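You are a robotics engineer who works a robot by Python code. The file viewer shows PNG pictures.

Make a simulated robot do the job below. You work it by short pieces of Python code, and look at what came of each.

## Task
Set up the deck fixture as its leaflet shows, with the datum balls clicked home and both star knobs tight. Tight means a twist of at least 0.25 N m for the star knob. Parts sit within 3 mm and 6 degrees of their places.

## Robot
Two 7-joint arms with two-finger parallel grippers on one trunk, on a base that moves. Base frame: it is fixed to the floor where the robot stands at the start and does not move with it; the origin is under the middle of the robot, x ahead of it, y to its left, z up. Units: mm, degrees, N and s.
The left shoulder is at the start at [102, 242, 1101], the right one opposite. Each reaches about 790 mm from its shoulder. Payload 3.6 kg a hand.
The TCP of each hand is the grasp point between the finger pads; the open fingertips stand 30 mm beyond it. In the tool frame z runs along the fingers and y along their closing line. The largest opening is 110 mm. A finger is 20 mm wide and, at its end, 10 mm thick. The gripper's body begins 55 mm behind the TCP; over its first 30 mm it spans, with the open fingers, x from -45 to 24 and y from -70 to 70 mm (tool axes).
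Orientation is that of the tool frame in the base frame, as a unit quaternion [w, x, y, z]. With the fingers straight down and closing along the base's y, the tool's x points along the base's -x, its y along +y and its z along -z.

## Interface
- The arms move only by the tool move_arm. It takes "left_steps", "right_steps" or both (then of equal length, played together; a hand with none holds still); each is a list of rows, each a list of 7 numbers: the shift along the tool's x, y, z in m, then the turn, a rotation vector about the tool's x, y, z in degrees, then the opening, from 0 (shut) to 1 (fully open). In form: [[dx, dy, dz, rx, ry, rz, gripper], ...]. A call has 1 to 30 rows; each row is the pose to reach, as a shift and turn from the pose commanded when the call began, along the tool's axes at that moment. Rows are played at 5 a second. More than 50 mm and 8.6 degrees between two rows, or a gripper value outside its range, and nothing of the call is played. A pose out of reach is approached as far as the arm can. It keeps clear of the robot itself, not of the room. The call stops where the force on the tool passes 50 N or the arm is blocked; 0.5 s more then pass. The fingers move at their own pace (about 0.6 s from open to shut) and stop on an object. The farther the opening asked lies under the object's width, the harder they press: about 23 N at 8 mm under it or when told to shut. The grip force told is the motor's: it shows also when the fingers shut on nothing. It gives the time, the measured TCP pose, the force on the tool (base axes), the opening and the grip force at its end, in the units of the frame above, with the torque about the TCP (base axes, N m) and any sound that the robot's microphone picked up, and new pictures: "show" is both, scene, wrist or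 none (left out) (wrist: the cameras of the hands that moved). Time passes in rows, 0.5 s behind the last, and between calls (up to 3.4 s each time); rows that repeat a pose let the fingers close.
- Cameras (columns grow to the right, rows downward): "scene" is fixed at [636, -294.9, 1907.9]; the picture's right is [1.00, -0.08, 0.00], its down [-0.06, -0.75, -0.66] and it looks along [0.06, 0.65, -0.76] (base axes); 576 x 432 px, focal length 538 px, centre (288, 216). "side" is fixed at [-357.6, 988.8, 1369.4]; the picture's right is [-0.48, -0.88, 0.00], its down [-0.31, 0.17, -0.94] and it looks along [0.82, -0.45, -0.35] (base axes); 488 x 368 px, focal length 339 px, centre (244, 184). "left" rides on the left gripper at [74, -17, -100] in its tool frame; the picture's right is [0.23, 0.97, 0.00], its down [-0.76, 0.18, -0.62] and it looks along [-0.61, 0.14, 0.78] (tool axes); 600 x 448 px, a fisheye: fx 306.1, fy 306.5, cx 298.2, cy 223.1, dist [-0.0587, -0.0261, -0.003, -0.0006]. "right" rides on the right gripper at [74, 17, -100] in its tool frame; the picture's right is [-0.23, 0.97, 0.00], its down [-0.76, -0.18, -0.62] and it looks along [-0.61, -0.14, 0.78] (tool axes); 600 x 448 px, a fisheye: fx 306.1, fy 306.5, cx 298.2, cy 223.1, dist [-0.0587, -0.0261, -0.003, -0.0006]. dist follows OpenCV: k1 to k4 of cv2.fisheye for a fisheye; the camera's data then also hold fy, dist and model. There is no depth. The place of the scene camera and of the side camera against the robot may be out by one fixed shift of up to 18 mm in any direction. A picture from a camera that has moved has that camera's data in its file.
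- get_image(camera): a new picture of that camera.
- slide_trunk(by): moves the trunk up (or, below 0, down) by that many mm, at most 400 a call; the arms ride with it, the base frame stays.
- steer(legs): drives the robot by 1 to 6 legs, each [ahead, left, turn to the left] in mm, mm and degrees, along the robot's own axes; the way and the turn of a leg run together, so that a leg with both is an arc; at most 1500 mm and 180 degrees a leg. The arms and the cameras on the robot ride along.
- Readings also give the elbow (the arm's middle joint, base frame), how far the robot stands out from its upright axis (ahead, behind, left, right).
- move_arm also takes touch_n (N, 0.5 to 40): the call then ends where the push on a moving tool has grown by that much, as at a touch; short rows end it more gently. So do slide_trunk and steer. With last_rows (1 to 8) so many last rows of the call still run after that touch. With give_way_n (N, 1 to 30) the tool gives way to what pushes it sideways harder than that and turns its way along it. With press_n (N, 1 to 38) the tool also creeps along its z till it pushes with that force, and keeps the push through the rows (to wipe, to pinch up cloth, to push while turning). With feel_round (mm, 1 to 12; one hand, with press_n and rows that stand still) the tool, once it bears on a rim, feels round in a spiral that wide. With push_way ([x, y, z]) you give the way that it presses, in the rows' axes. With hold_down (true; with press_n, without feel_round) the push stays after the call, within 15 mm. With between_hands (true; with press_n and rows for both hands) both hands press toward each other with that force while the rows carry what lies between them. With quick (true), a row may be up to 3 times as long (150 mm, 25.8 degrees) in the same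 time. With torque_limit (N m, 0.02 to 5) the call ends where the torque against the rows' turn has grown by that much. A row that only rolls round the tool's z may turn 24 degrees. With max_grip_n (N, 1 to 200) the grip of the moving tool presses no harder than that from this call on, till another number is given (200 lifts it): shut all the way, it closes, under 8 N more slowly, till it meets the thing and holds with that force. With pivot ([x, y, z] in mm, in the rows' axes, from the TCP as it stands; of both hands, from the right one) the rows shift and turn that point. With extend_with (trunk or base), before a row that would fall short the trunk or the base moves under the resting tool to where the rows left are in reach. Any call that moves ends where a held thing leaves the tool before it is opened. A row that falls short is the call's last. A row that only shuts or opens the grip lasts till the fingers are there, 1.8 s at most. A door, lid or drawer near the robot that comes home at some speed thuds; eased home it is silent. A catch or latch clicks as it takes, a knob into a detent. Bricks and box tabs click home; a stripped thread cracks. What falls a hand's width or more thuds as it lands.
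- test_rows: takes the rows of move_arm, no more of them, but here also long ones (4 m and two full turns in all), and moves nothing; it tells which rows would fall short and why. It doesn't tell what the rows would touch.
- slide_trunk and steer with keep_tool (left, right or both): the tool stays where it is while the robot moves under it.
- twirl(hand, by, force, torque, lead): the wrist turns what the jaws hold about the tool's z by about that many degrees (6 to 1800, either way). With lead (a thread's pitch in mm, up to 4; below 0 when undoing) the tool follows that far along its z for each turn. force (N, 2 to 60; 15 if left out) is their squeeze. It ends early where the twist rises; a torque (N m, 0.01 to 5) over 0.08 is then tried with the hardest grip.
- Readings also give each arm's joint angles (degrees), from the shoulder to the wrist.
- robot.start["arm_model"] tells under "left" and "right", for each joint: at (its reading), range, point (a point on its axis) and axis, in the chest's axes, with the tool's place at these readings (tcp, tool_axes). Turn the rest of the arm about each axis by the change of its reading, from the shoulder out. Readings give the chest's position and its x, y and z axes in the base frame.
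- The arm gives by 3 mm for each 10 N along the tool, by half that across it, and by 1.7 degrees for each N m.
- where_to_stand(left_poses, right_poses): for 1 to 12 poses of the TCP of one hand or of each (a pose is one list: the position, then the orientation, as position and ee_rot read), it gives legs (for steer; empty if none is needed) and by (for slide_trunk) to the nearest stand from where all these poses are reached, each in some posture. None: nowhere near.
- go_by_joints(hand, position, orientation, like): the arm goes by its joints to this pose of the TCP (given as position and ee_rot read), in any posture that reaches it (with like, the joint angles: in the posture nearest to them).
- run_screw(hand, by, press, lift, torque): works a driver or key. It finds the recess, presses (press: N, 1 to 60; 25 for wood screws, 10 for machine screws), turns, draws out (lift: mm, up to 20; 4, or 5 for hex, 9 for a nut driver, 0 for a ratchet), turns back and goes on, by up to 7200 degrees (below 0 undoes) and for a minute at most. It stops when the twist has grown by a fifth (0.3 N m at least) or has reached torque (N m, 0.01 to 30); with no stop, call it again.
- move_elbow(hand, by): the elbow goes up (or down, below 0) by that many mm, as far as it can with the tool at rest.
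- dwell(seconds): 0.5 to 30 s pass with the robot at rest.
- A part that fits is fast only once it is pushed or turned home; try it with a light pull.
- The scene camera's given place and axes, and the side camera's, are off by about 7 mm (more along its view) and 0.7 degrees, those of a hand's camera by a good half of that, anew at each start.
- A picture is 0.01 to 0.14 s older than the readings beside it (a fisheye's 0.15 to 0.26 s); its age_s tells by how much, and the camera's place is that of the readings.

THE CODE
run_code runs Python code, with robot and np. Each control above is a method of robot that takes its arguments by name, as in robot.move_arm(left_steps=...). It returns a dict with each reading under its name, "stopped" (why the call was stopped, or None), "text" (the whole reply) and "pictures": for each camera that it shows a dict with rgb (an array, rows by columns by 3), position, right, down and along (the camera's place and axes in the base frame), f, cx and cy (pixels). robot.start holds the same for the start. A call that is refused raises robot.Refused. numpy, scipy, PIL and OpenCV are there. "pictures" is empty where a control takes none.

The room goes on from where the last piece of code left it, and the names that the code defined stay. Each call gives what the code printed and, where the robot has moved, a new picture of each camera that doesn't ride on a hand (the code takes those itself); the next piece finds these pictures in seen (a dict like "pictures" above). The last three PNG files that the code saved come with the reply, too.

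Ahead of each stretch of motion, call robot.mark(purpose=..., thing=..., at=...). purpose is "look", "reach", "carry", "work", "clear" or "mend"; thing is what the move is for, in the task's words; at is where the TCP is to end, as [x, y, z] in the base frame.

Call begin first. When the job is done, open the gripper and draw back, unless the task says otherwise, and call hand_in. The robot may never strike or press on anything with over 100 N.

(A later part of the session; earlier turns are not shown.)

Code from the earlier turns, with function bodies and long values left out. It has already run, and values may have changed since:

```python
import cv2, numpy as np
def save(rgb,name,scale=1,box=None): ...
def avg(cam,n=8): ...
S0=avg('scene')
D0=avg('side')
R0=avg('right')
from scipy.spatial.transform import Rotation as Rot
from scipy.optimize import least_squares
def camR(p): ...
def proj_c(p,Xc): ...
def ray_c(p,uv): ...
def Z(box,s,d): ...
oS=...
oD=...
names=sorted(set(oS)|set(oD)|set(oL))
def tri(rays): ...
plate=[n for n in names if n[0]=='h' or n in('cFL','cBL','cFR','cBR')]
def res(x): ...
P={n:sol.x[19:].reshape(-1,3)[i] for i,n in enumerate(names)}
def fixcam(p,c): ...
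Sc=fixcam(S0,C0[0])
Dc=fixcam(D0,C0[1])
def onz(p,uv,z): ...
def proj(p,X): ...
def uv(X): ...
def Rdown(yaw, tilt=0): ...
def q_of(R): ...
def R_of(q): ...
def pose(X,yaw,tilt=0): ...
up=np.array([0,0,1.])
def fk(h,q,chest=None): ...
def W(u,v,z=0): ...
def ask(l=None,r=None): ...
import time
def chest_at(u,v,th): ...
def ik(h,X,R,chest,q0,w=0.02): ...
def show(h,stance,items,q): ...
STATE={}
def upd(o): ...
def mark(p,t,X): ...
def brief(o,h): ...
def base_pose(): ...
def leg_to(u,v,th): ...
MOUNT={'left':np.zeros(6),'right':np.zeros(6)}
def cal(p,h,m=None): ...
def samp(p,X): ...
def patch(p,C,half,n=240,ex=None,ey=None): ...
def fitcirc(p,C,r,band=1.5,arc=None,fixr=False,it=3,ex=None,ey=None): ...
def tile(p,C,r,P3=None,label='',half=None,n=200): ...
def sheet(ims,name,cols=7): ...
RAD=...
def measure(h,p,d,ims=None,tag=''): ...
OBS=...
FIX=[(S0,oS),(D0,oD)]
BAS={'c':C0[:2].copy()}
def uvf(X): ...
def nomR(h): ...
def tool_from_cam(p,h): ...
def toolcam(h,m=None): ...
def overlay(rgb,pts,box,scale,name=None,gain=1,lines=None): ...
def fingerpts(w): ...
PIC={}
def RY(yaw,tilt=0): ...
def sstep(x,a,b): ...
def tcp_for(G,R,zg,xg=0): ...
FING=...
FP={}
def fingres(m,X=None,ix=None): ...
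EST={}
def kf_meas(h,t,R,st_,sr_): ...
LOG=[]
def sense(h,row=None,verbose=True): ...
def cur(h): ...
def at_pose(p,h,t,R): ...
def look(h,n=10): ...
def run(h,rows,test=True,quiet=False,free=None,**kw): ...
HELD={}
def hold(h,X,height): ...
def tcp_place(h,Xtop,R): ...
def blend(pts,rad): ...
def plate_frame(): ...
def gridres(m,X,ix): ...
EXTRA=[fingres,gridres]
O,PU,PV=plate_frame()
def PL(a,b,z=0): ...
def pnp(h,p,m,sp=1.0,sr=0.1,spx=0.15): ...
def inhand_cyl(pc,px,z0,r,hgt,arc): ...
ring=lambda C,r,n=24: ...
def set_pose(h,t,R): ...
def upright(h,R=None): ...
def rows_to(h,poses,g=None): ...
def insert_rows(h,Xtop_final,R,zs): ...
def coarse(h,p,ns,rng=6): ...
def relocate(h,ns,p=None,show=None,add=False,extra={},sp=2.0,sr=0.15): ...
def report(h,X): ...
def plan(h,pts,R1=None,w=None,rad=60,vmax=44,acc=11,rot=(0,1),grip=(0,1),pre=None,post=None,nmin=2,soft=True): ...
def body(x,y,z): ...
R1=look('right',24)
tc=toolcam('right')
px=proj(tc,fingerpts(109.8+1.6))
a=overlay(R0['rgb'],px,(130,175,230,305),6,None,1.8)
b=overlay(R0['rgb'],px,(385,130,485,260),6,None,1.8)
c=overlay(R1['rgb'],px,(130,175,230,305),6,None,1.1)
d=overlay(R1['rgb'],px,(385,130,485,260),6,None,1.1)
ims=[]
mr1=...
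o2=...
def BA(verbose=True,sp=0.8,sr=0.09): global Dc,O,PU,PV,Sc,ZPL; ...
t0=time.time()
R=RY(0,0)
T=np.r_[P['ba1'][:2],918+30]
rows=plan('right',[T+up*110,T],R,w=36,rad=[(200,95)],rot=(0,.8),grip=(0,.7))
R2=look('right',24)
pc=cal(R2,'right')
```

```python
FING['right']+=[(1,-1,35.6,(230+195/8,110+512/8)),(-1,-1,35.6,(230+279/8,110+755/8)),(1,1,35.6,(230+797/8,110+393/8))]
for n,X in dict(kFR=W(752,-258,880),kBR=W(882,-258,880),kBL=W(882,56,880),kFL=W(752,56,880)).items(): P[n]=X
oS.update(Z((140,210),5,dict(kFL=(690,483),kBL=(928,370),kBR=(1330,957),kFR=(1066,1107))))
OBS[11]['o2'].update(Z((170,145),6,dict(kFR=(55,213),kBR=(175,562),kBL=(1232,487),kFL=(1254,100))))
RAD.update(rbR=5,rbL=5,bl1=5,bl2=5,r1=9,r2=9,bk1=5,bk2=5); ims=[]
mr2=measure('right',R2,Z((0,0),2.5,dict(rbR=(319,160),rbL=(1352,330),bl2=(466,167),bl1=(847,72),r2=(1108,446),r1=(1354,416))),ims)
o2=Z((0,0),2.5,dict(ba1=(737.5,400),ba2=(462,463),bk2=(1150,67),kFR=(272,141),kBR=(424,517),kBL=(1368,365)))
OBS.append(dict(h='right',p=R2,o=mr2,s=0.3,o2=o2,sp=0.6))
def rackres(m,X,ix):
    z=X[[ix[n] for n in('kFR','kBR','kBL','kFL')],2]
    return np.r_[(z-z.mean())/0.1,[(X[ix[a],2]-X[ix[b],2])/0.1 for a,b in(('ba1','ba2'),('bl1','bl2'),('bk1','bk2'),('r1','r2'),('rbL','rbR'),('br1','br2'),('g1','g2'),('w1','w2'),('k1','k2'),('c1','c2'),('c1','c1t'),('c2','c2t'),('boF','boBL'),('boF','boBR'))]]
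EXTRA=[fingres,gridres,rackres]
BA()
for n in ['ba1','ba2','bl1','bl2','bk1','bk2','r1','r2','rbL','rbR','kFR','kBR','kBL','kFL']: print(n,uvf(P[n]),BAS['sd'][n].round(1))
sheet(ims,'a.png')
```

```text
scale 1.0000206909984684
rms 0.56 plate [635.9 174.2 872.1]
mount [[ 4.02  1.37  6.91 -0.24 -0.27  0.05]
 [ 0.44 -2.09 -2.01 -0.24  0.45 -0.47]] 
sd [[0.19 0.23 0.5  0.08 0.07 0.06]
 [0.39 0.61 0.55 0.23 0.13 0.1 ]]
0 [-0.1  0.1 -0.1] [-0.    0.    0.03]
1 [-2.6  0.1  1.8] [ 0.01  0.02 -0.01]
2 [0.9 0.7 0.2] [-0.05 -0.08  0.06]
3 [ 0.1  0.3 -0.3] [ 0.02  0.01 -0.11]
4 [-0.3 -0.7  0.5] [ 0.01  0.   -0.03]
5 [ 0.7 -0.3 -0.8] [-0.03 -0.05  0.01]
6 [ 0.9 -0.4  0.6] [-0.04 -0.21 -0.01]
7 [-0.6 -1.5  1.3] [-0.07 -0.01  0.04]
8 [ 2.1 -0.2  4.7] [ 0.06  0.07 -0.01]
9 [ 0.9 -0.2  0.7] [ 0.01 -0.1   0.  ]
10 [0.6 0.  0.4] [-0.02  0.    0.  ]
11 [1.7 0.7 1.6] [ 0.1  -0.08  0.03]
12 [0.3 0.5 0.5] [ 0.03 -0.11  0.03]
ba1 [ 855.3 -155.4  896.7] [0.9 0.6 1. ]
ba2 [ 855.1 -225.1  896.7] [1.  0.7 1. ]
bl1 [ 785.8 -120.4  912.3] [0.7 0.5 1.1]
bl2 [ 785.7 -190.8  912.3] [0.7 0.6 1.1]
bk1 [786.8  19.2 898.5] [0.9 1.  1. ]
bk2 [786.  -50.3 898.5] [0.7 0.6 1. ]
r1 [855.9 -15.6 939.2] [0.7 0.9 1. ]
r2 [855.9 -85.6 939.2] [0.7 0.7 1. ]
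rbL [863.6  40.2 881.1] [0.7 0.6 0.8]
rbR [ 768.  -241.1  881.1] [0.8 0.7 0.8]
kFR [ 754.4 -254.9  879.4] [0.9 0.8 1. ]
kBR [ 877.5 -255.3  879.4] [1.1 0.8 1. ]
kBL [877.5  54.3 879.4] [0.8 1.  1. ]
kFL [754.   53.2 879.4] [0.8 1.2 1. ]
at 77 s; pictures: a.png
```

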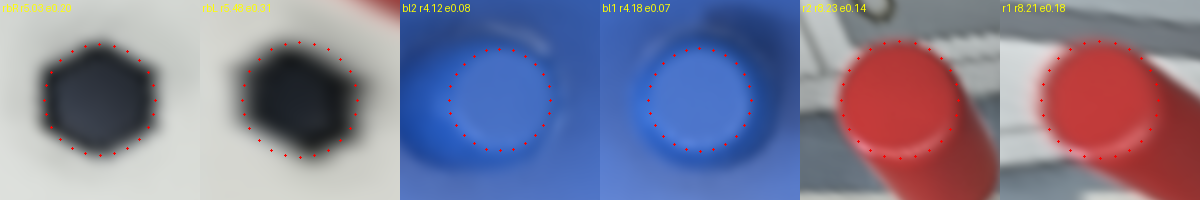

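```python
def viewcam(i):
    v=OBS[i]; return cal(v['p'],v['h'],MOUNT[v['h']]+BAS['e'][i])
pcx=viewcam(12); ZR=P['kFR'][2]
def sphere_ring(pc,C,r,n=24):
    d=C-pc['position']; d/=np.linalg.norm(d); a=np.cross(d,up); a/=np.linalg.norm(a); b=np.cross(d,a)
    return [C+r*(np.cos(t)*a+np.sin(t)*b) for t in np.linspace(0,2*np.pi,n,endpoint=False)],a,b
pts=[]
for n in('ba1','ba2'):
    C=P[n]; rg,a,b=sphere_ring(pcx,C,7)
    Cs,r,e,_=fitcirc(pcx,C,7,ex=a,ey=b,band=1.2); print(n,'ball',uvf(Cs),r,e)
    B=np.r_[C[:2],ZR]
    Cb,r,e,_=fitcirc(pcx,B,9,arc=[(100,260)] if n=='ba1' else [(70,220)]); print('foot',uvf(Cb),r,e)
    Cb,r,e,_=fitcirc(pcx,B,9,arc=[(110,250)] if n=='ba1' else [(80,210)],fixr=True); print('foot r9',uvf(Cb),r,e)
    pts+=rg+ring(B,9)+ring(B+up*10,9)
overlay(R2['rgb'],proj(pcx,pts),(165,125,320,205),9,'a.png')
pts=[]
for n,hh in(('bl1',22),('bl2',22),('bk2',8)):
    B=np.r_[P[n][:2],ZR]; pts+=ring(B,22,36)+ring(B+up*hh,22,36)+ring(B+up*hh,5.5,12)+ring(P[n],4.3,12)
B=np.r_[P['r2'][:2],ZR]; pts+=ring(B,5,12)+ring(B+up*42,8.5)+ring(P['r2'],8.5)
overlay(R2['rgb'],proj(pcx,pts),(150,0,490,205),4.5,'b.png',1.1)
```

```text
ba1 ball [ 854.5 -155.3  896.3] 6.2067356136810155 0.21988841713578205
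foot [ 855.4 -155.5  879.4] 8.713313244142551 0.07913409221267836
foot r9 [ 855.7 -155.6  879.4] 9 0.08228083927783503
ba2 ball [ 855.2 -224.9  896.6] 6.827505033494892 0.11742872482551639
foot [ 855.6 -225.2  879.4] 8.792715104438766 0.06955909587652176
foot r9 [ 855.7 -225.3  879.4] 9 0.07639014247015537
at 77 s; pictures: a.png, b.png
```

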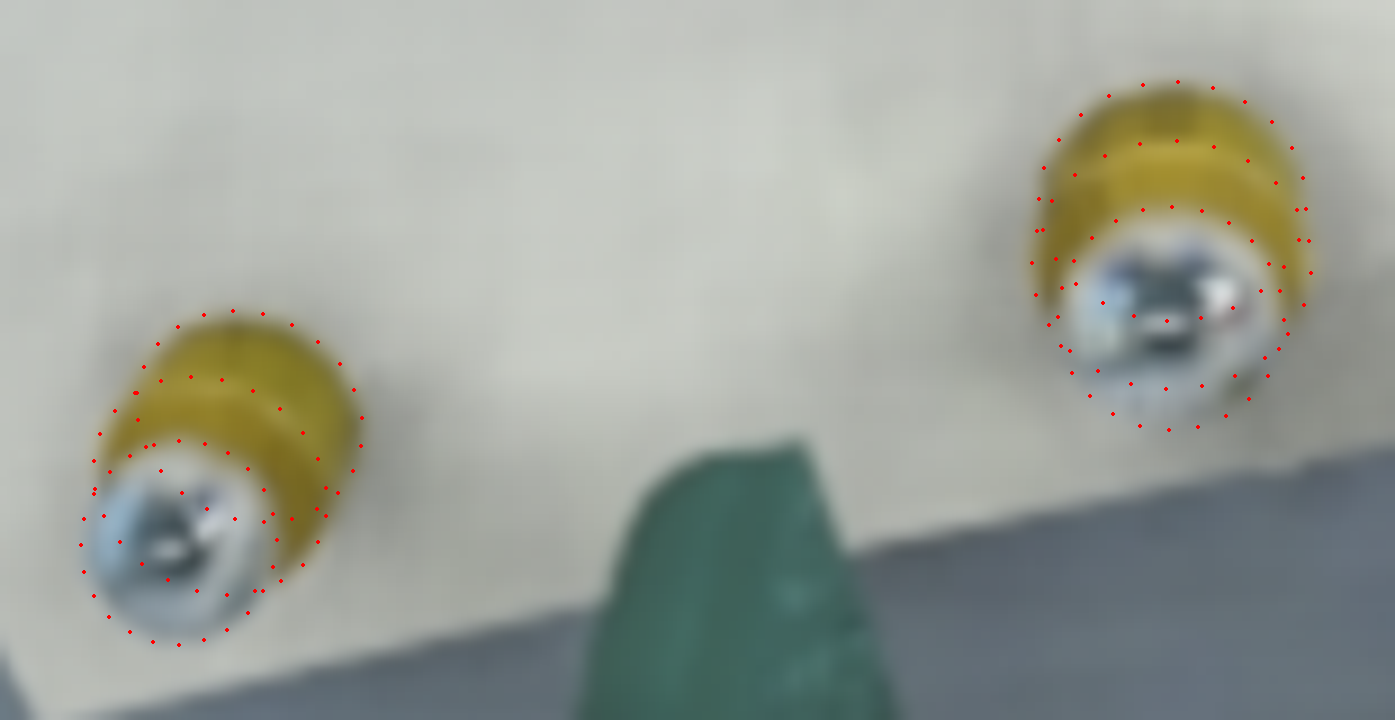

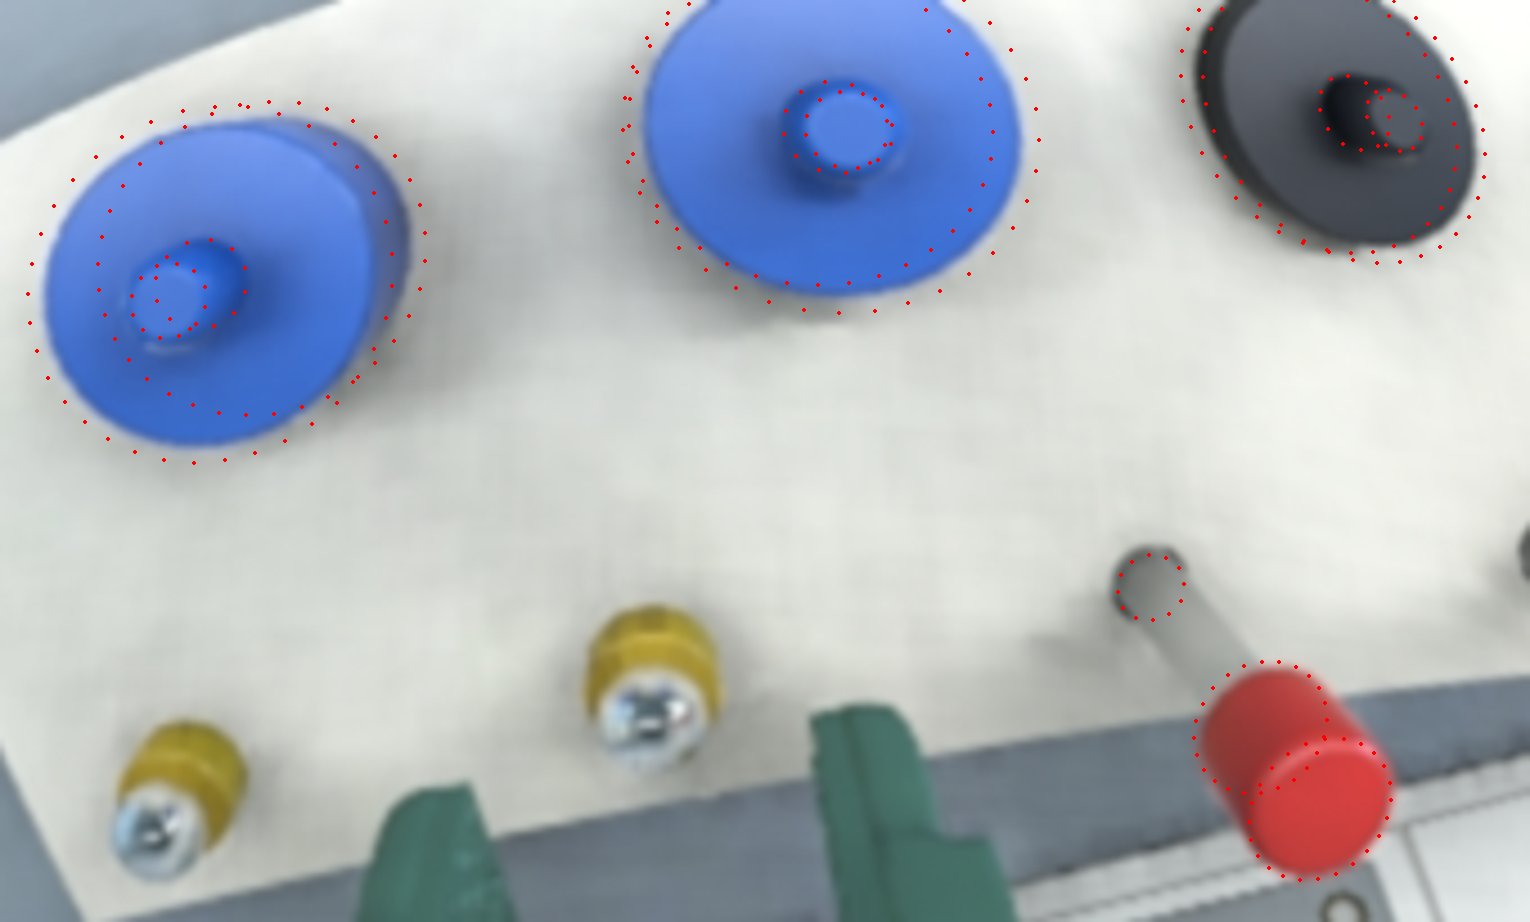

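```python
RACK={n:W(u,v,ZR) for n,(u,v) in dict(ba1=(855.7,-155.5),ba2=(855.7,-225.4),r1=(855.9,-15.6),r2=(855.9,-85.6),bl1=(785.8,-120.5),bl2=(785.7,-190.6),bk1=(786.0,19.4),bk2=(785.9,-50.5)).items()}
t,Rr=cur('right'); set_pose('right',t+camR(R2)@BAS['e'][12,:3],Rr)
R=RY(0,0); T=RACK['ba1']+up*33
rows=plan('right',[T],R,w=28,vmax=16,acc=8,post=[0],soft=False)
mark('reach','datum ball',T)
o=run('right',rows)
R3=look('right',24); pc=cal(R3,'right'); B=RACK['ba1']
rg,a,b=sphere_ring(pc,B+up*17.3,7)
overlay(R3['rgb'],proj(pc,rg+ring(B,9)+ring(B+up*10,9)),(250,150,350,230),10,'b.png',1.2)
overlay(R3['rgb'],proj(pc,[P[n] for n in('rbR','rbL','bl1','bl2','r1','r2','kFR','kBR','kBL','ba2')]),(0,0,600,330),2.5,'a.png')
```

```text
t 79.0 stop None | pos [848.0, 195.5, 912.7] uv [ 856.2 -155.9] F [0.5, -0.6, 0.5] T [0.02, 0.03, -0.06] w 16.8 g 23.1 q [90.5, 43.7, -97.6, 62.8, 117.9, -91.1, 53.3]
    right joints allow a turn about the tool's z of : [130.0, -230.0]
   vs cmd: read [ 0.6 -0.1  0.3] [-0.04 -0.36  0.02] cam [ 0.5  0.9 -0.5] [-0.03 -0.39  0.02]
at 79 s; pictures: scene, side, b.png, a.png
```

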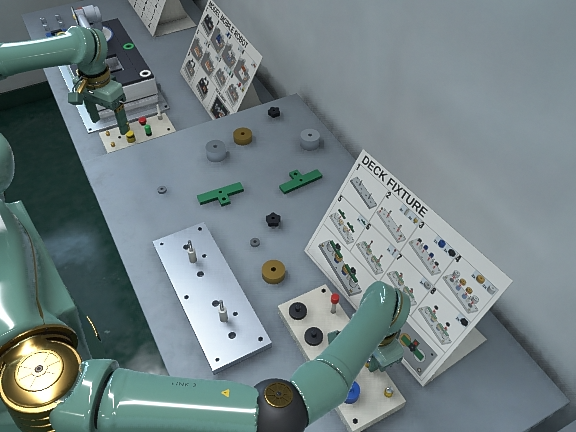

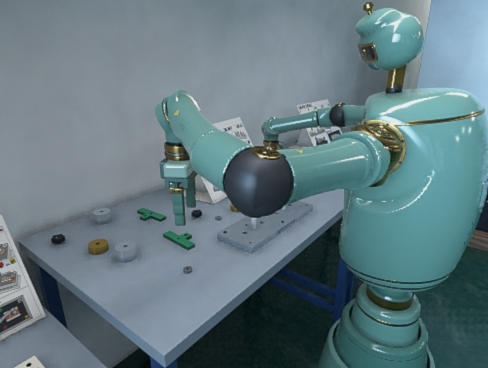

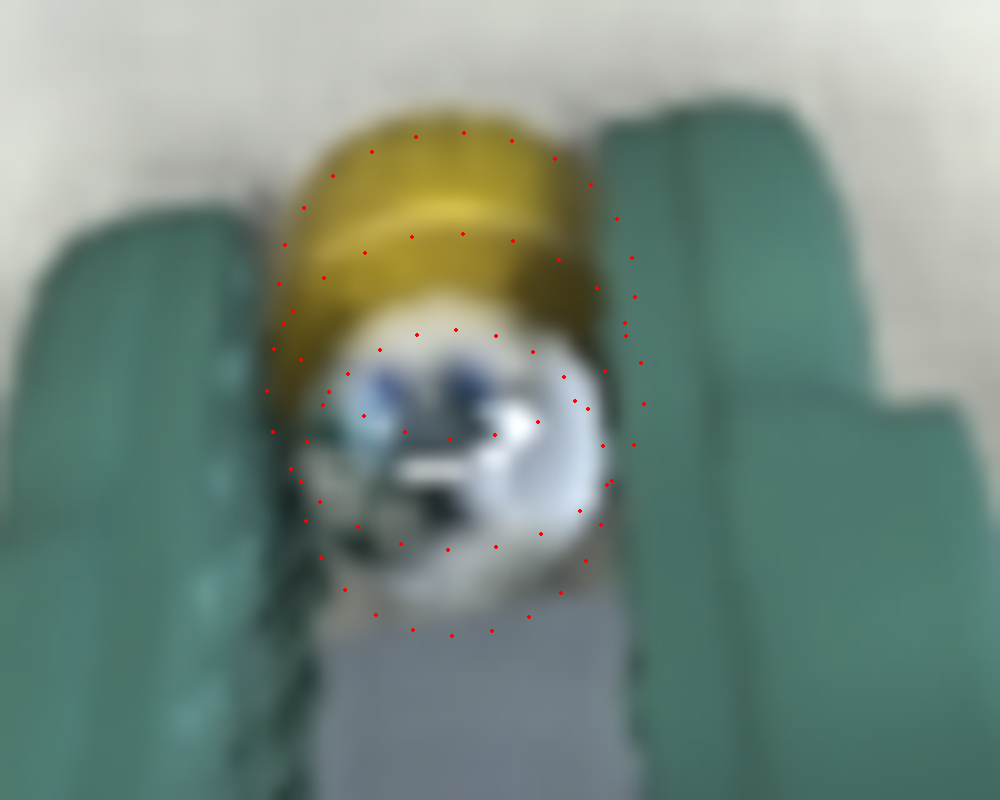

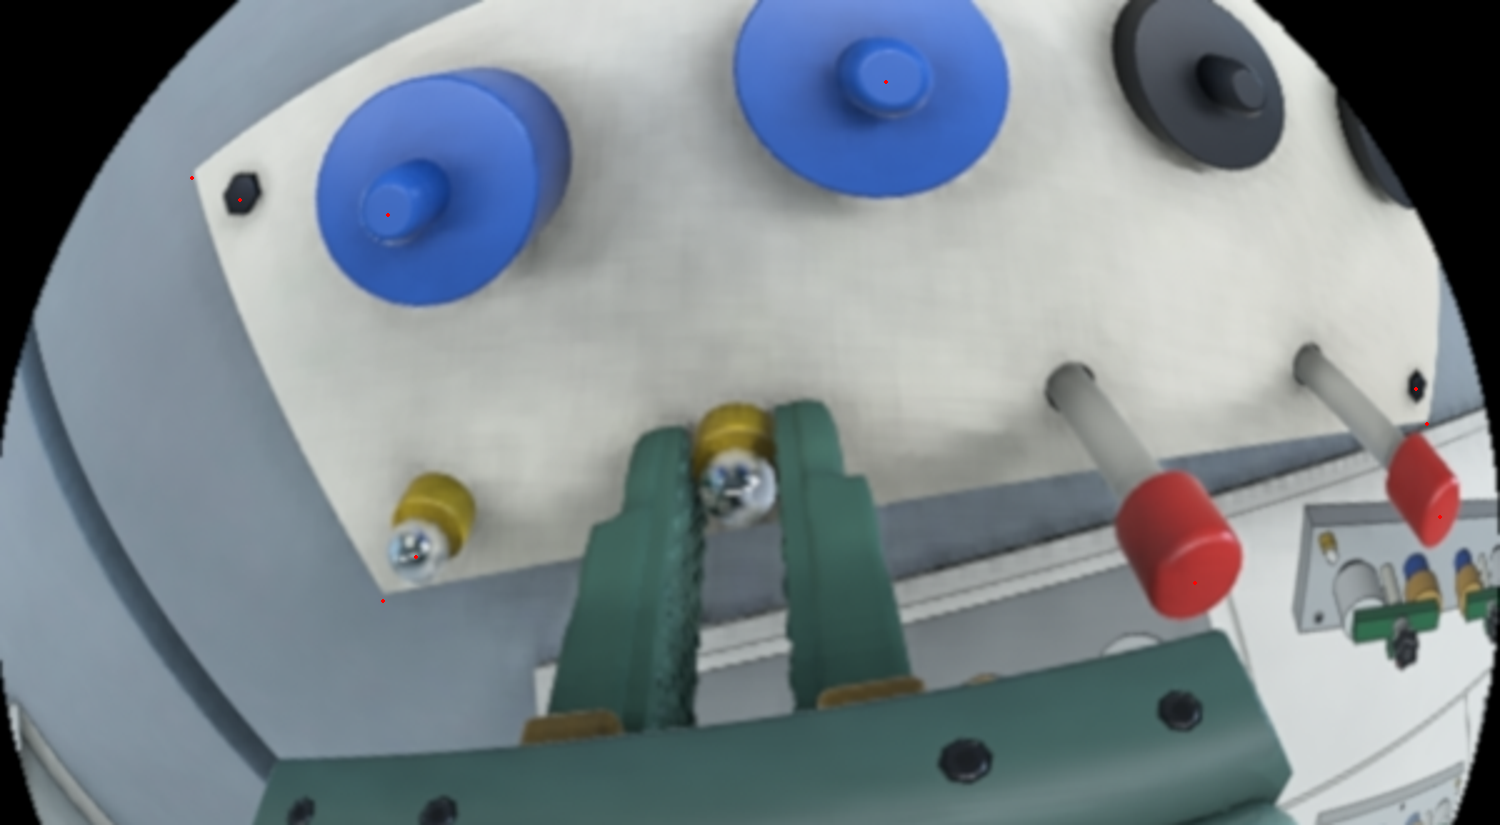

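```python
def sense(h,row=None,verbose=True):
    pred=None
    if row is None or EST.get(h) is None: EST[h]=None
    else:
        e=EST[h]; d=np.array(row[:3])*1000
        e[0]=e[0]+e[1]@d; e[1]=e[1]@Rot.from_rotvec(np.radians(row[3:6])).as_matrix()
        e[2]+=(0.5+0.0015*np.linalg.norm(d))**2; e[3]+=0.25**2; pred=(e[0].copy(),e[1].copy())
    tr,Rr=np.array(STATE[h+'_position']),R_of(STATE[h+'_ee_rot']).as_matrix()
    tc_,Rc=tool_from_cam(robot.get_image(camera=h)['pictures'][h],h)
    kf_meas(h,tr,Rr,0.7,0.12); kf_meas(h,tc_,Rc,0.8,0.1)
    LOG.append((h,pred,(tr,Rr),(tc_,Rc)))
    if pred and verbose:
        a=lambda R:np.degrees(Rot.from_matrix(R@pred[1].T).as_rotvec()).round(2)
        print('   vs cmd: read',(tr-pred[0]).round(1),a(Rr),'cam',(tc_-pred[0]).round(1),a(Rc))
sense('right'); R3=at_pose(R3,'right',*cur('right'))
OBS[12]['sr']=0.12
RAD.update(bl1=4.15,bl2=4.15,bk1=4.15,bk2=4.15,r1=8.2,r2=8.2); ims=[]
mr3=measure('right',R3,Z((0,0),2.5,dict(rbR=(242,193),bl2=(387,208),bl1=(886,75),r2=(1196,577),bk2=(1245,90))),ims)
o2=Z((0,0),2.5,dict(rbL=(1416,386),r1=(1438,514),ba2=(416,553),kFR=(194,172),kBR=(386,595)))
OBS.append(dict(h='right',p=R3,o=mr3,s=0.25,o2=o2,sp=0.6))
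BA(); sheet(ims,'a.png')
for n in ['ba1','ba2','bl1','bl2','bk1','bk2','r1','r2','rbL','rbR','kFR','kBR']: print(n,uvf(P[n]),BAS['sd'][n].round(1))
ZR=P['kFR'][2]
def view_pose(i):
    v=OBS[i]; h=v['h']; c=viewcam(i); tcm=toolcam(h); R=camR(c)@camR(tcm).T; return c['position']-R@tcm['position'],R
t,Rr=view_pose(len(OBS)-1); set_pose('right',t,Rr); pc=viewcam(len(OBS)-1)
B=np.r_[RACK['ba1'][:2],ZR]
Cb,r,e,_=fitcirc(pc,B,8.9,arc=[(120,235)],fixr=True,band=2); print('foot',uvf(Cb),e,'tool',(Rr.T@(Cb-t)).round(2))
rg,a,b=sphere_ring(pc,Cb+up*17.3,7)
overlay(R3['rgb'],proj(pc,rg+ring(Cb,9)+ring(Cb+up*10,9)),(250,150,350,230),10,'b.png',1.2)
```

```text
scale 1.0000171526035169
rms 0.55 plate [635.8 174.3 872.1]
mount [[ 4.01  1.38  6.89 -0.23 -0.26  0.06]
 [ 0.24 -2.39 -2.   -0.35  0.51 -0.44]] 
sd [[0.19 0.22 0.49 0.07 0.07 0.06]
 [0.35 0.55 0.54 0.21 0.12 0.09]]
0 [-0.1  0.  -0. ] [ 0.   -0.    0.02]
1 [-2.6  0.1  1.8] [ 0.01  0.02 -0.01]
2 [1.  0.8 0.3] [-0.06 -0.06  0.06]
3 [ 0.1  0.3 -0.3] [ 0.01  0.01 -0.13]
4 [-0.4 -0.9  0.6] [ 0.01  0.01 -0.02]
5 [ 0.6 -0.3 -0.9] [-0.03 -0.05  0.  ]
6 [ 1.1 -0.4  0.7] [-0.04 -0.11 -0.01]
7 [-0.4 -1.7  1.3] [-0.04 -0.    0.03]
8 [ 1.7 -0.3  4.5] [ 0.08  0.01 -0.01]
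9 [ 1.  -0.2  0.8] [ 0.02 -0.06  0.01]
10 [0.5 0.  0.4] [-0.02  0.03  0.  ]
11 [1.7 0.7 1.5] [ 0.06 -0.01  0.02]
12 [0.3 0.7 0.4] [-0.02 -0.05  0.02]
13 [ 0.4 -0.4  0.1] [ 0.02 -0.07  0.01]
ba1 [ 855.  -155.3  896.7] [0.7 0.5 0.9]
ba2 [ 855.  -225.   896.7] [0.8 0.6 0.9]
bl1 [ 785.6 -120.4  913. ] [0.5 0.5 0.9]
bl2 [ 785.6 -190.5  913. ] [0.6 0.6 0.9]
bk1 [786.4  19.1 899.1] [0.8 0.9 0.9]
bk2 [785.7 -50.2 899.1] [0.6 0.6 0.9]
r1 [855.8 -15.6 938.9] [0.6 0.8 0.8]
r2 [855.7 -85.5 938.9] [0.6 0.6 0.8]
rbL [863.5  40.3 880.8] [0.6 0.6 0.7]
rbR [ 767.9 -240.9  880.8] [0.6 0.6 0.7]
kFR [ 754.3 -255.   878.5] [0.7 0.7 0.8]
kBR [ 877.8 -255.3  878.5] [0.9 0.7 0.8]
foot [ 855.8 -156.2  878.5] 0.07376387450880136 tool [ 1.07 -0.1  34.04]
at 79 s; pictures: a.png, b.png
```

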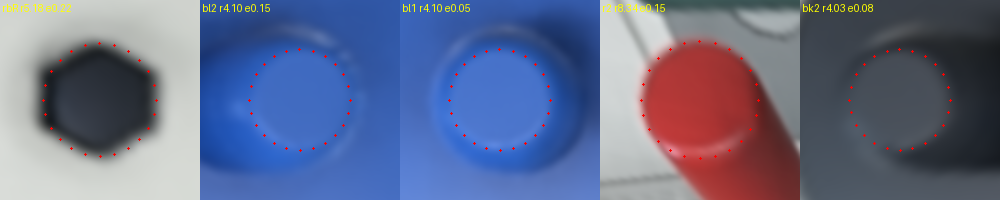

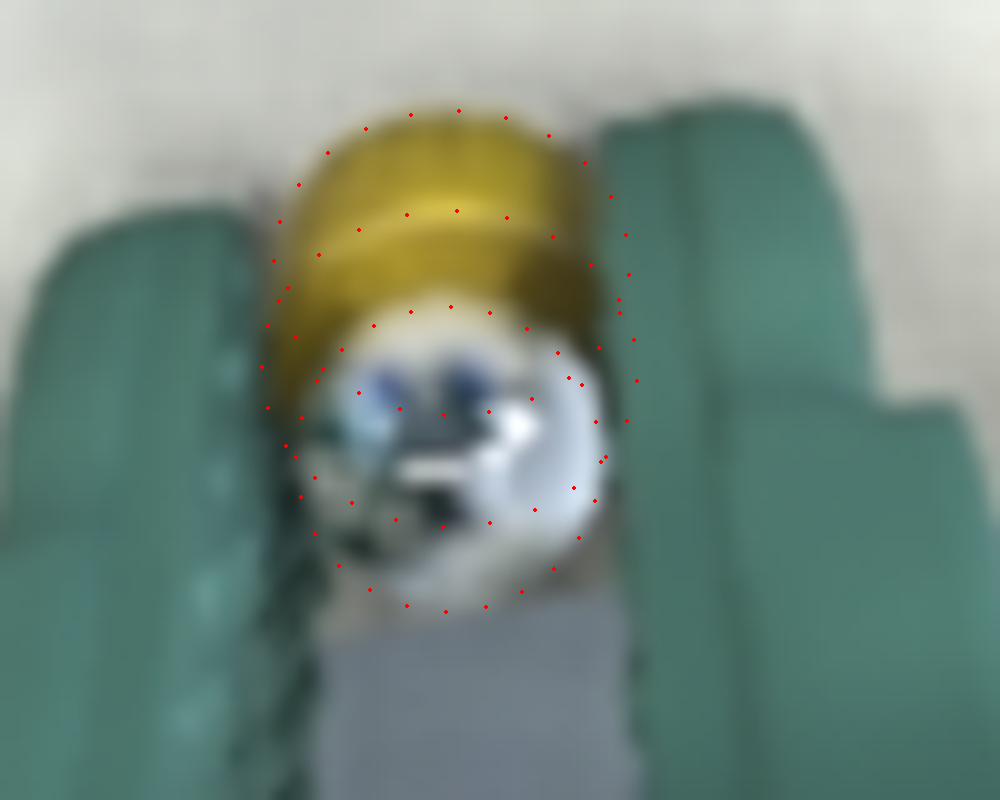

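```python
ZR=879.0
Cb=onz(pc,proj(pc,Cb)[0],ZR); hold('right',Cb,14)
R=upright('right',RY(30,0)); T=tcp_place('right',PL(-50,172,30),R); t0,_=cur('right')
rows=plan('right',[t0+up*125,T+up*100,T],R,rad=[(80,70),(50,55)],rot=(.2,.85))
print(len(rows))
mark('carry','datum ball',T)
o=run('right',rows)
R4=look('right',24); pc=cal(R4,'right'); t,Rt=cur('right'); top=t+Rt@HELD['right']['top']
overlay(R4['rgb'],proj(pc,[P[n] for n in plate+['boF','boBL']]+[top]),(0,0,600,330),2.5,'a.png')
```

```text
held top in tool [ 1.360e+00 -3.000e-02  3.352e+01]
24
t 84.3 stop None | pos [401.8, 553.3, 938.5] uv [587.9 349.2] F [0.2, -0.3, -0.9] T [0.0, 0.04, 0.04] w 16.8 g 23.5 q [97.9, -17.7, -104.7, 74.2, 121.1, -90.1, 95.0]
    right joints allow a turn about the tool's z of : [90.0, -280.0]
   vs cmd: read [0.3 2.6 2.9] [ 0.2   0.6  -0.07] cam [-1.2  1.2  3. ] [ 0.01  0.44 -0.12]
at 84 s; pictures: scene, side, a.png
```

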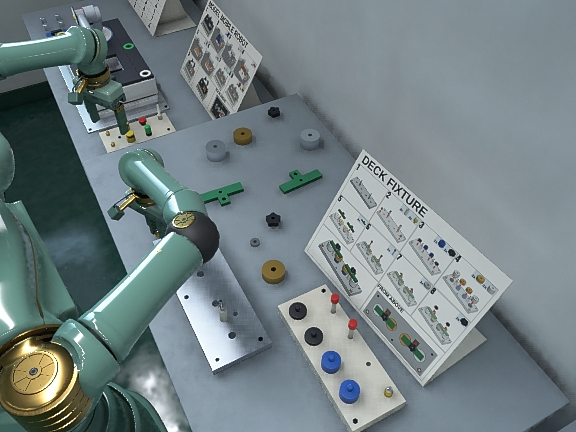

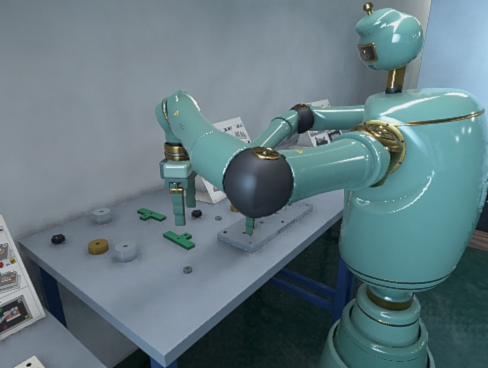

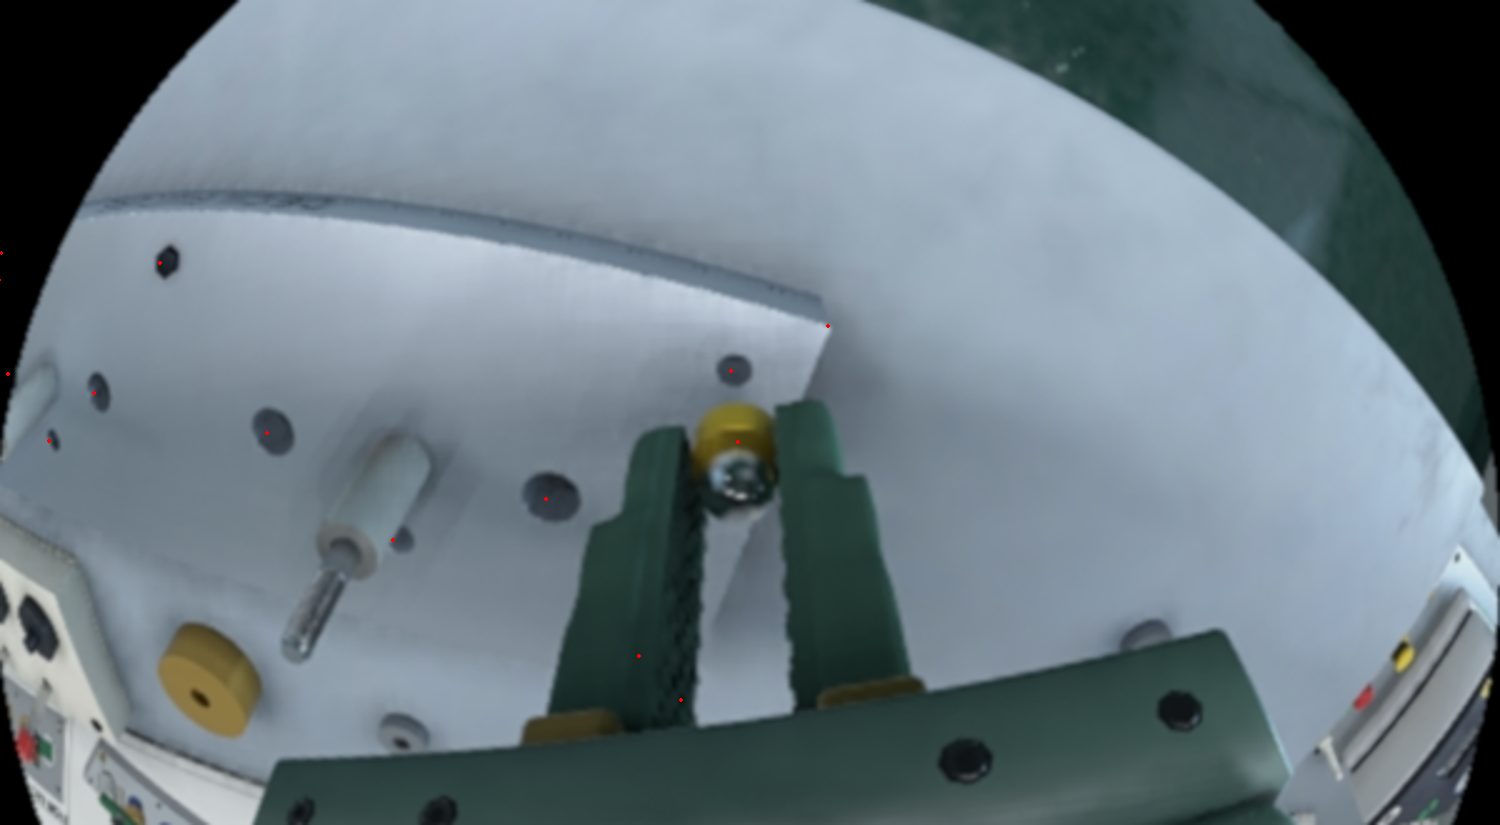

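```python
m=relocate('right',['hbL','hoL','hiL','hiR','boF'],show='a.png',add=True,extra=dict(br1=None))
OBS[-1]['s']=0.2; OBS[-1]['o2']['cFL']=(831/2.5,326/2.5); OBS[-1]['o2']['stL']=(296/2.5,648/2.5); OBS[-1]['o2'].pop('stL')
report('right',PL(-50,172,0))
old=toolcam('right'); BA(verbose=False); print(MOUNT['right'].round(2),BAS['e'][-1].round(2))
# keep the held part fixed to the picture while the mount changes
pc3=viewcam(13); t3,Rr3=view_pose(13); ZR=(P['kFR'][2]+P['rbR'][2]-1.5)/2
Cb,r,e,_=fitcirc(pc3,np.r_[RACK['ba1'][:2],ZR],8.9,arc=[(120,235)],fixr=True,band=2)
HELD['right']=dict(top=Rr3.T@(Cb-t3),ax=Rr3.T@up,hgt=14); print(HELD['right'],ZR)
set_pose('right',*view_pose(len(OBS)-1)); pc=viewcam(len(OBS)-1)
top,bot=report('right',PL(-50,172,0)); print('hole px err',proj(pc,P['hbL'])[0]-m['hbL'])
rg,a,b=sphere_ring(pc,top+up*17.3,7)
overlay(R4['rgb'],proj(pc,rg+ring(top,9)+ring(top+up*10,9)+ring(P['hbL'],4.2,12)),(250,130,350,220),10,'b.png',1.2)
```

```text
pnp shift [-0.04 -1.1   2.22 -0.12  0.1  -0.06] sd [0.2  0.25 0.42 0.12 0.16 0.07] rms px 0.09
axis [9.8e-03 7.0e-04 1.0e+00] bottom [-0.5  0.9 20.8] top [-0.4  0.8 34.8]
scale 1.0000034535696614
[ 0.44 -2.48 -2.07 -0.37  0.44 -0.43] [-0.24  0.24 -1.72  0.03 -0.07  0.02]
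{'top': array([ 1.19683946, -0.0605044 , 33.85424221]), 'ax': array([-0.00646414, -0.00304499, -0.99997447]), 'hgt': 14} 878.3216832610422
axis [ 7.5e-03 -8.0e-04  1.0e+00] bottom [-0.2  1.  20.2] top [-0.1  0.9 34.2]
hole px err [0.01738497 0.03533402]
at 84 s; pictures: a.png, b.png
```

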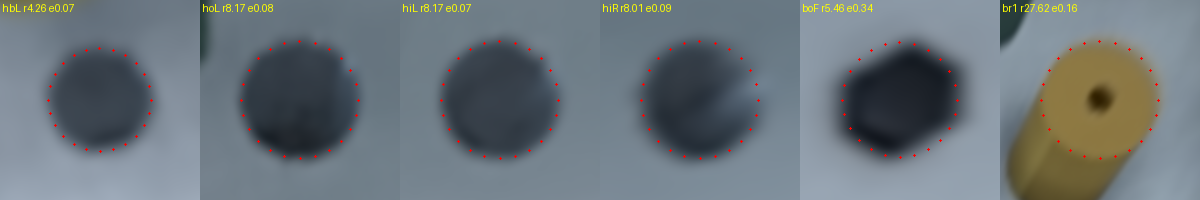

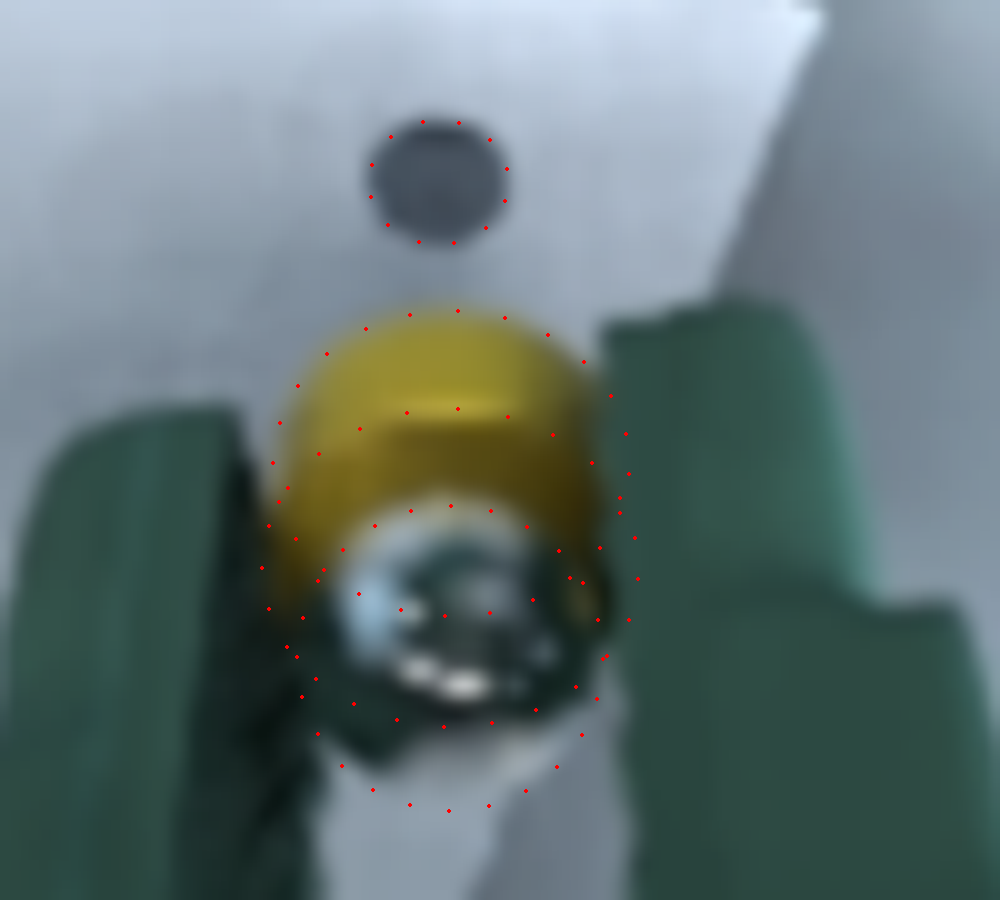

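```python
R=upright('right')
rows,T=insert_rows('right',PL(-50,172,0),R,[29,24,20,17,14.5,12,9.5,7,5,3,1,-1,-2.5])
mark('carry','datum ball',T)
o=run('right',rows,touch_n=6)
p=look('right',16)
m=relocate('right',['hoL','hiL','boF'],sp=1.0,sr=0.1); top,bot=report('right',PL(-50,172,0))
pc=cal(PIC['right_fix'],'right')
overlay(p['rgb'],proj(pc,ring(top,9)),(0,0,600,330),2.5,'a.png')
```

```text
t 87.1 stop stopped in row 11 (right hand): the force on the tool changed by as much as was asked; the commanded pose now lies on the row's line, as far along as the tool got | pos [401.8, 551.5, 909.2] uv [587.2 347.6] F [-0.2, 1.8, -0.6] T [0.05, -0.02, -0.02] w 16.8 g 22.7 q [94.5, -18.2, -106.9, 73.0, 117.2, -87.8, 94.3]
    right joints allow a turn about the tool's z of : [80.0, -270.0]
    stopped in row 11 (right hand) : the force on the tool changed by as much as was asked; the commanded pose now lies on the row's line, as far along as the tool got
pnp shift [-0.62 -1.13  0.62 -0.08  0.01  0.02] sd [0.25 0.2  0.3  0.1  0.1  0.08] rms px 0.06
axis [-5.e-04 -5.e-04  1.e+00] bottom [-0.4 -0.1 -8.8] top [-0.4 -0.1  5.2]
at 87 s; pictures: scene, side, a.png
```

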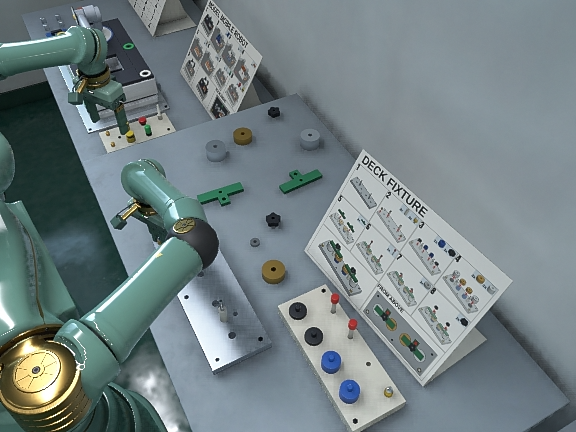

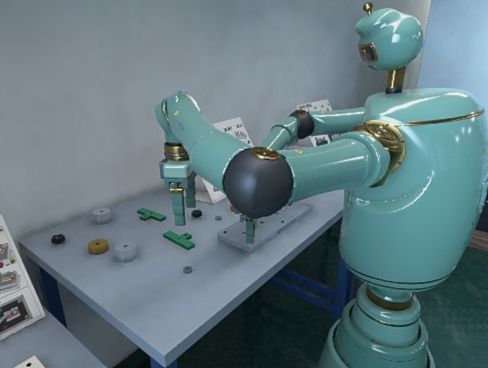

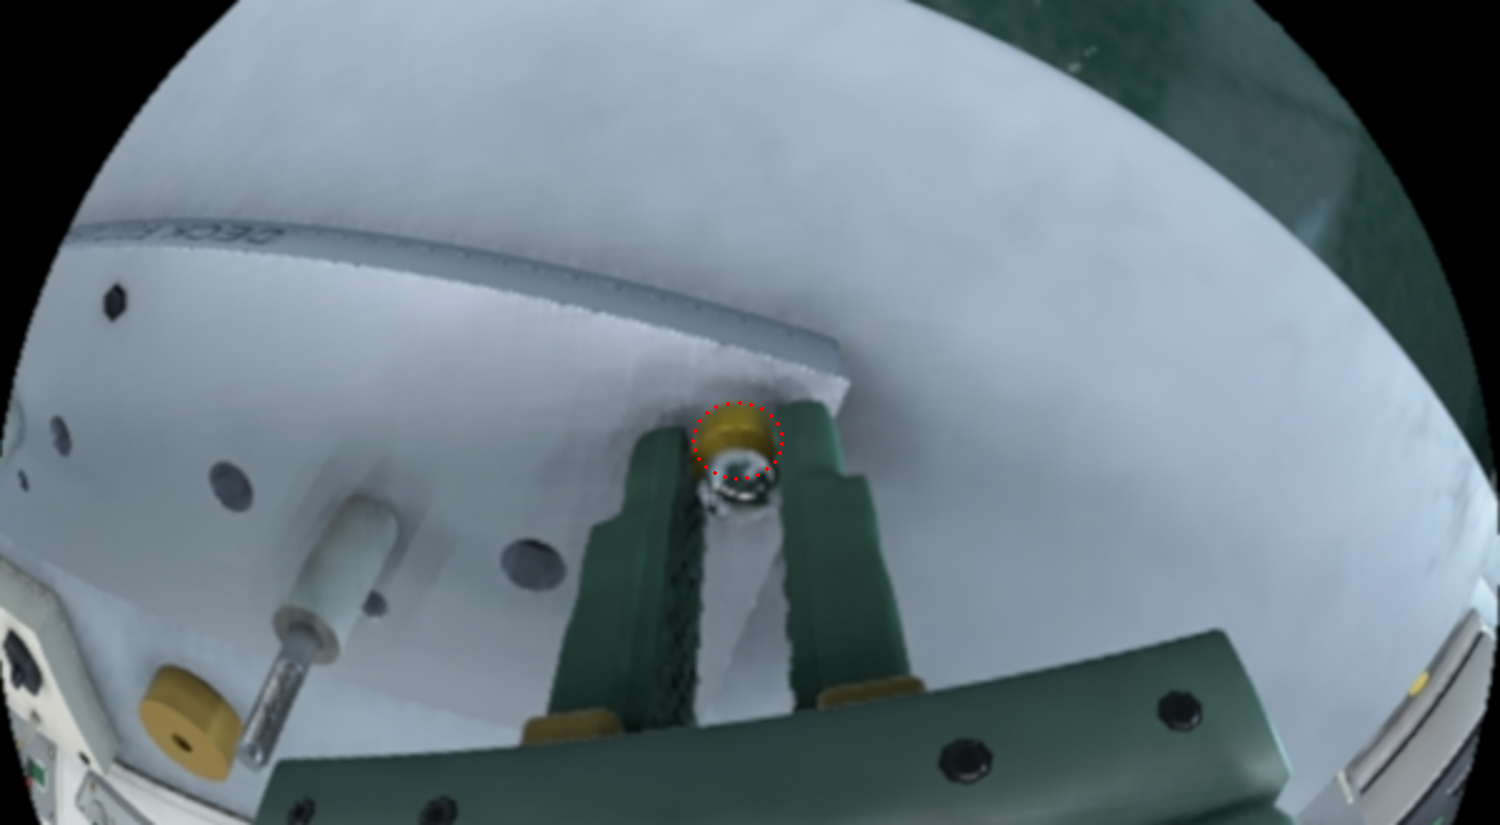

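```python
t,R=cur('right')
mark('work','datum ball',t-up*5)
o=run('right',[[0,0,0,0,0,0,0]]*5,test=False,press_n=22)
p=look('right',16)
m=relocate('right',['hoL','hiL','boF'],sp=1.0,sr=0.1); top,bot=report('right',PL(-50,172,0))
pc=cal(PIC['right_fix'],'right'); rg,a,b=sphere_ring(pc,top+up*17.3,7)
overlay(p['rgb'],proj(pc,rg+ring(top,9)+ring(top+up*10,9)),(250,130,350,220),8,'b.png',1.2)
```

```text
t 88.3 stop None | pos [401.6, 551.4, 903.3] uv [587.  347.6] F [-0.1, 0.6, 17.8] T [0.0, 0.02, -0.03] w 16.9 g 23.4 q [93.4, -18.5, -107.4, 72.0, 116.3, -87.3, 93.7]
    left_mean force : [-0.1, -0.28, 0.0]
    right_mean force : [-0.07, 1.1, 10.84]
    right joints allow a turn about the tool's z of : [80.0, -270.0]
    heard : snap
pnp shift [-0.1  -0.8   1.33 -0.02 -0.01 -0.02] sd [0.23 0.17 0.26 0.08 0.1  0.08] rms px 0.03
axis [-6.e-04 -3.e-04  1.e+00] bottom [  0.1   0.1 -14.7] top [ 0.1  0.1 -0.7]
at 88 s; pictures: scene, side, b.png
```

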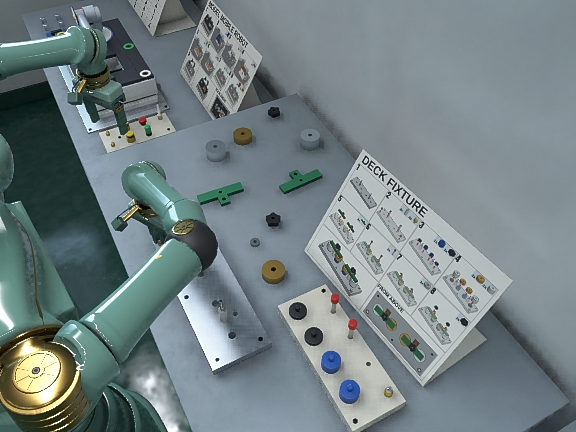

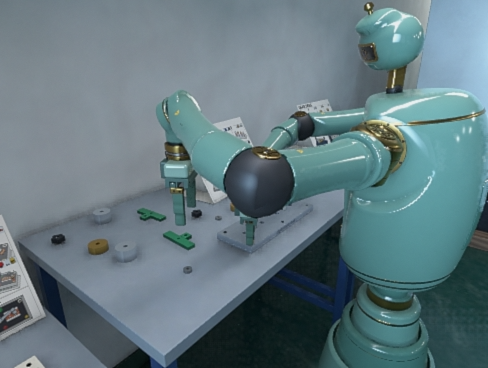

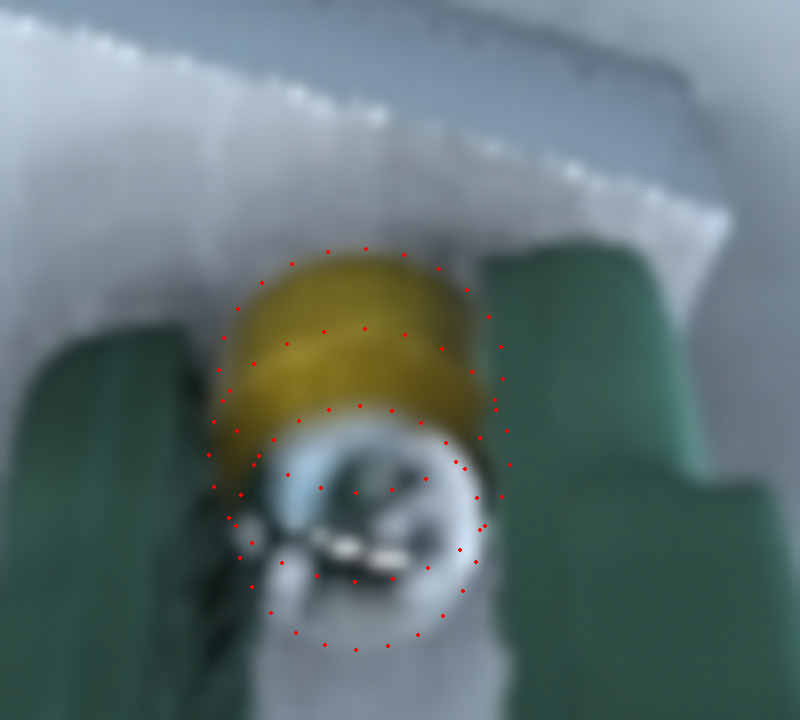

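```python
mark('work','datum ball',cur('right')[0]+up*1.5)
o=run('right',[[0,0,-0.0015,0,0,0,0]]*3,test=False,free=False)
```

```text
t 88.9 stop None | pos [401.5, 551.5, 903.3] uv [586.9 347.7] F [1.3, -0.2, 14.0] T [0.02, 0.01, 0.01] w 16.4 g 23.1 q [93.5, -18.6, -107.4, 72.0, 116.3, -87.3, 93.8]
    left_mean force : [-0.21, 0.64, 0.22]
    right_mean force : [1.4, 0.23, 13.46]
    right joints allow a turn about the tool's z of : [80.0, -270.0]
at 89 s; pictures: scene, side
```

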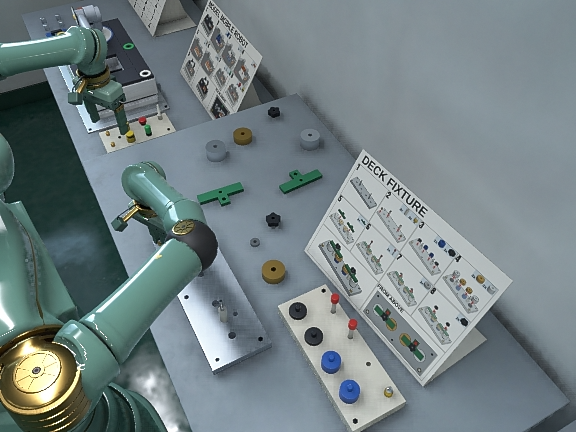

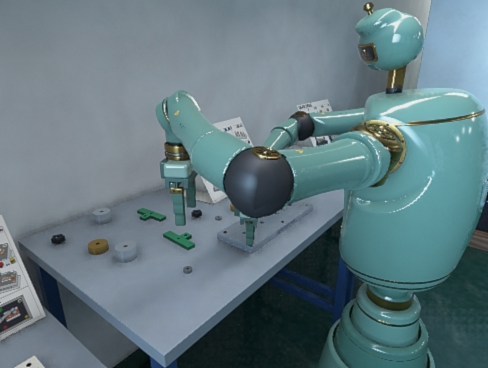

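```python
o=run('right',[[0,0,-0.003,0,0,0,0],[0,0,-0.0057,0,0,0,0],[0,0,-0.0057,0,0,0,0]],test=False,free=False)
```

```text
t 89.6 stop None | pos [401.5, 551.5, 903.3] uv [586.9 347.7] F [2.1, 1.2, -1.2] T [0.08, -0.01, -0.01] w 16.4 g 22.8 q [93.7, -18.5, -107.4, 72.3, 116.4, -87.4, 94.1]
    right joints allow a turn about the tool's z of : [80.0, -270.0]
at 90 s; pictures: scene, side
```

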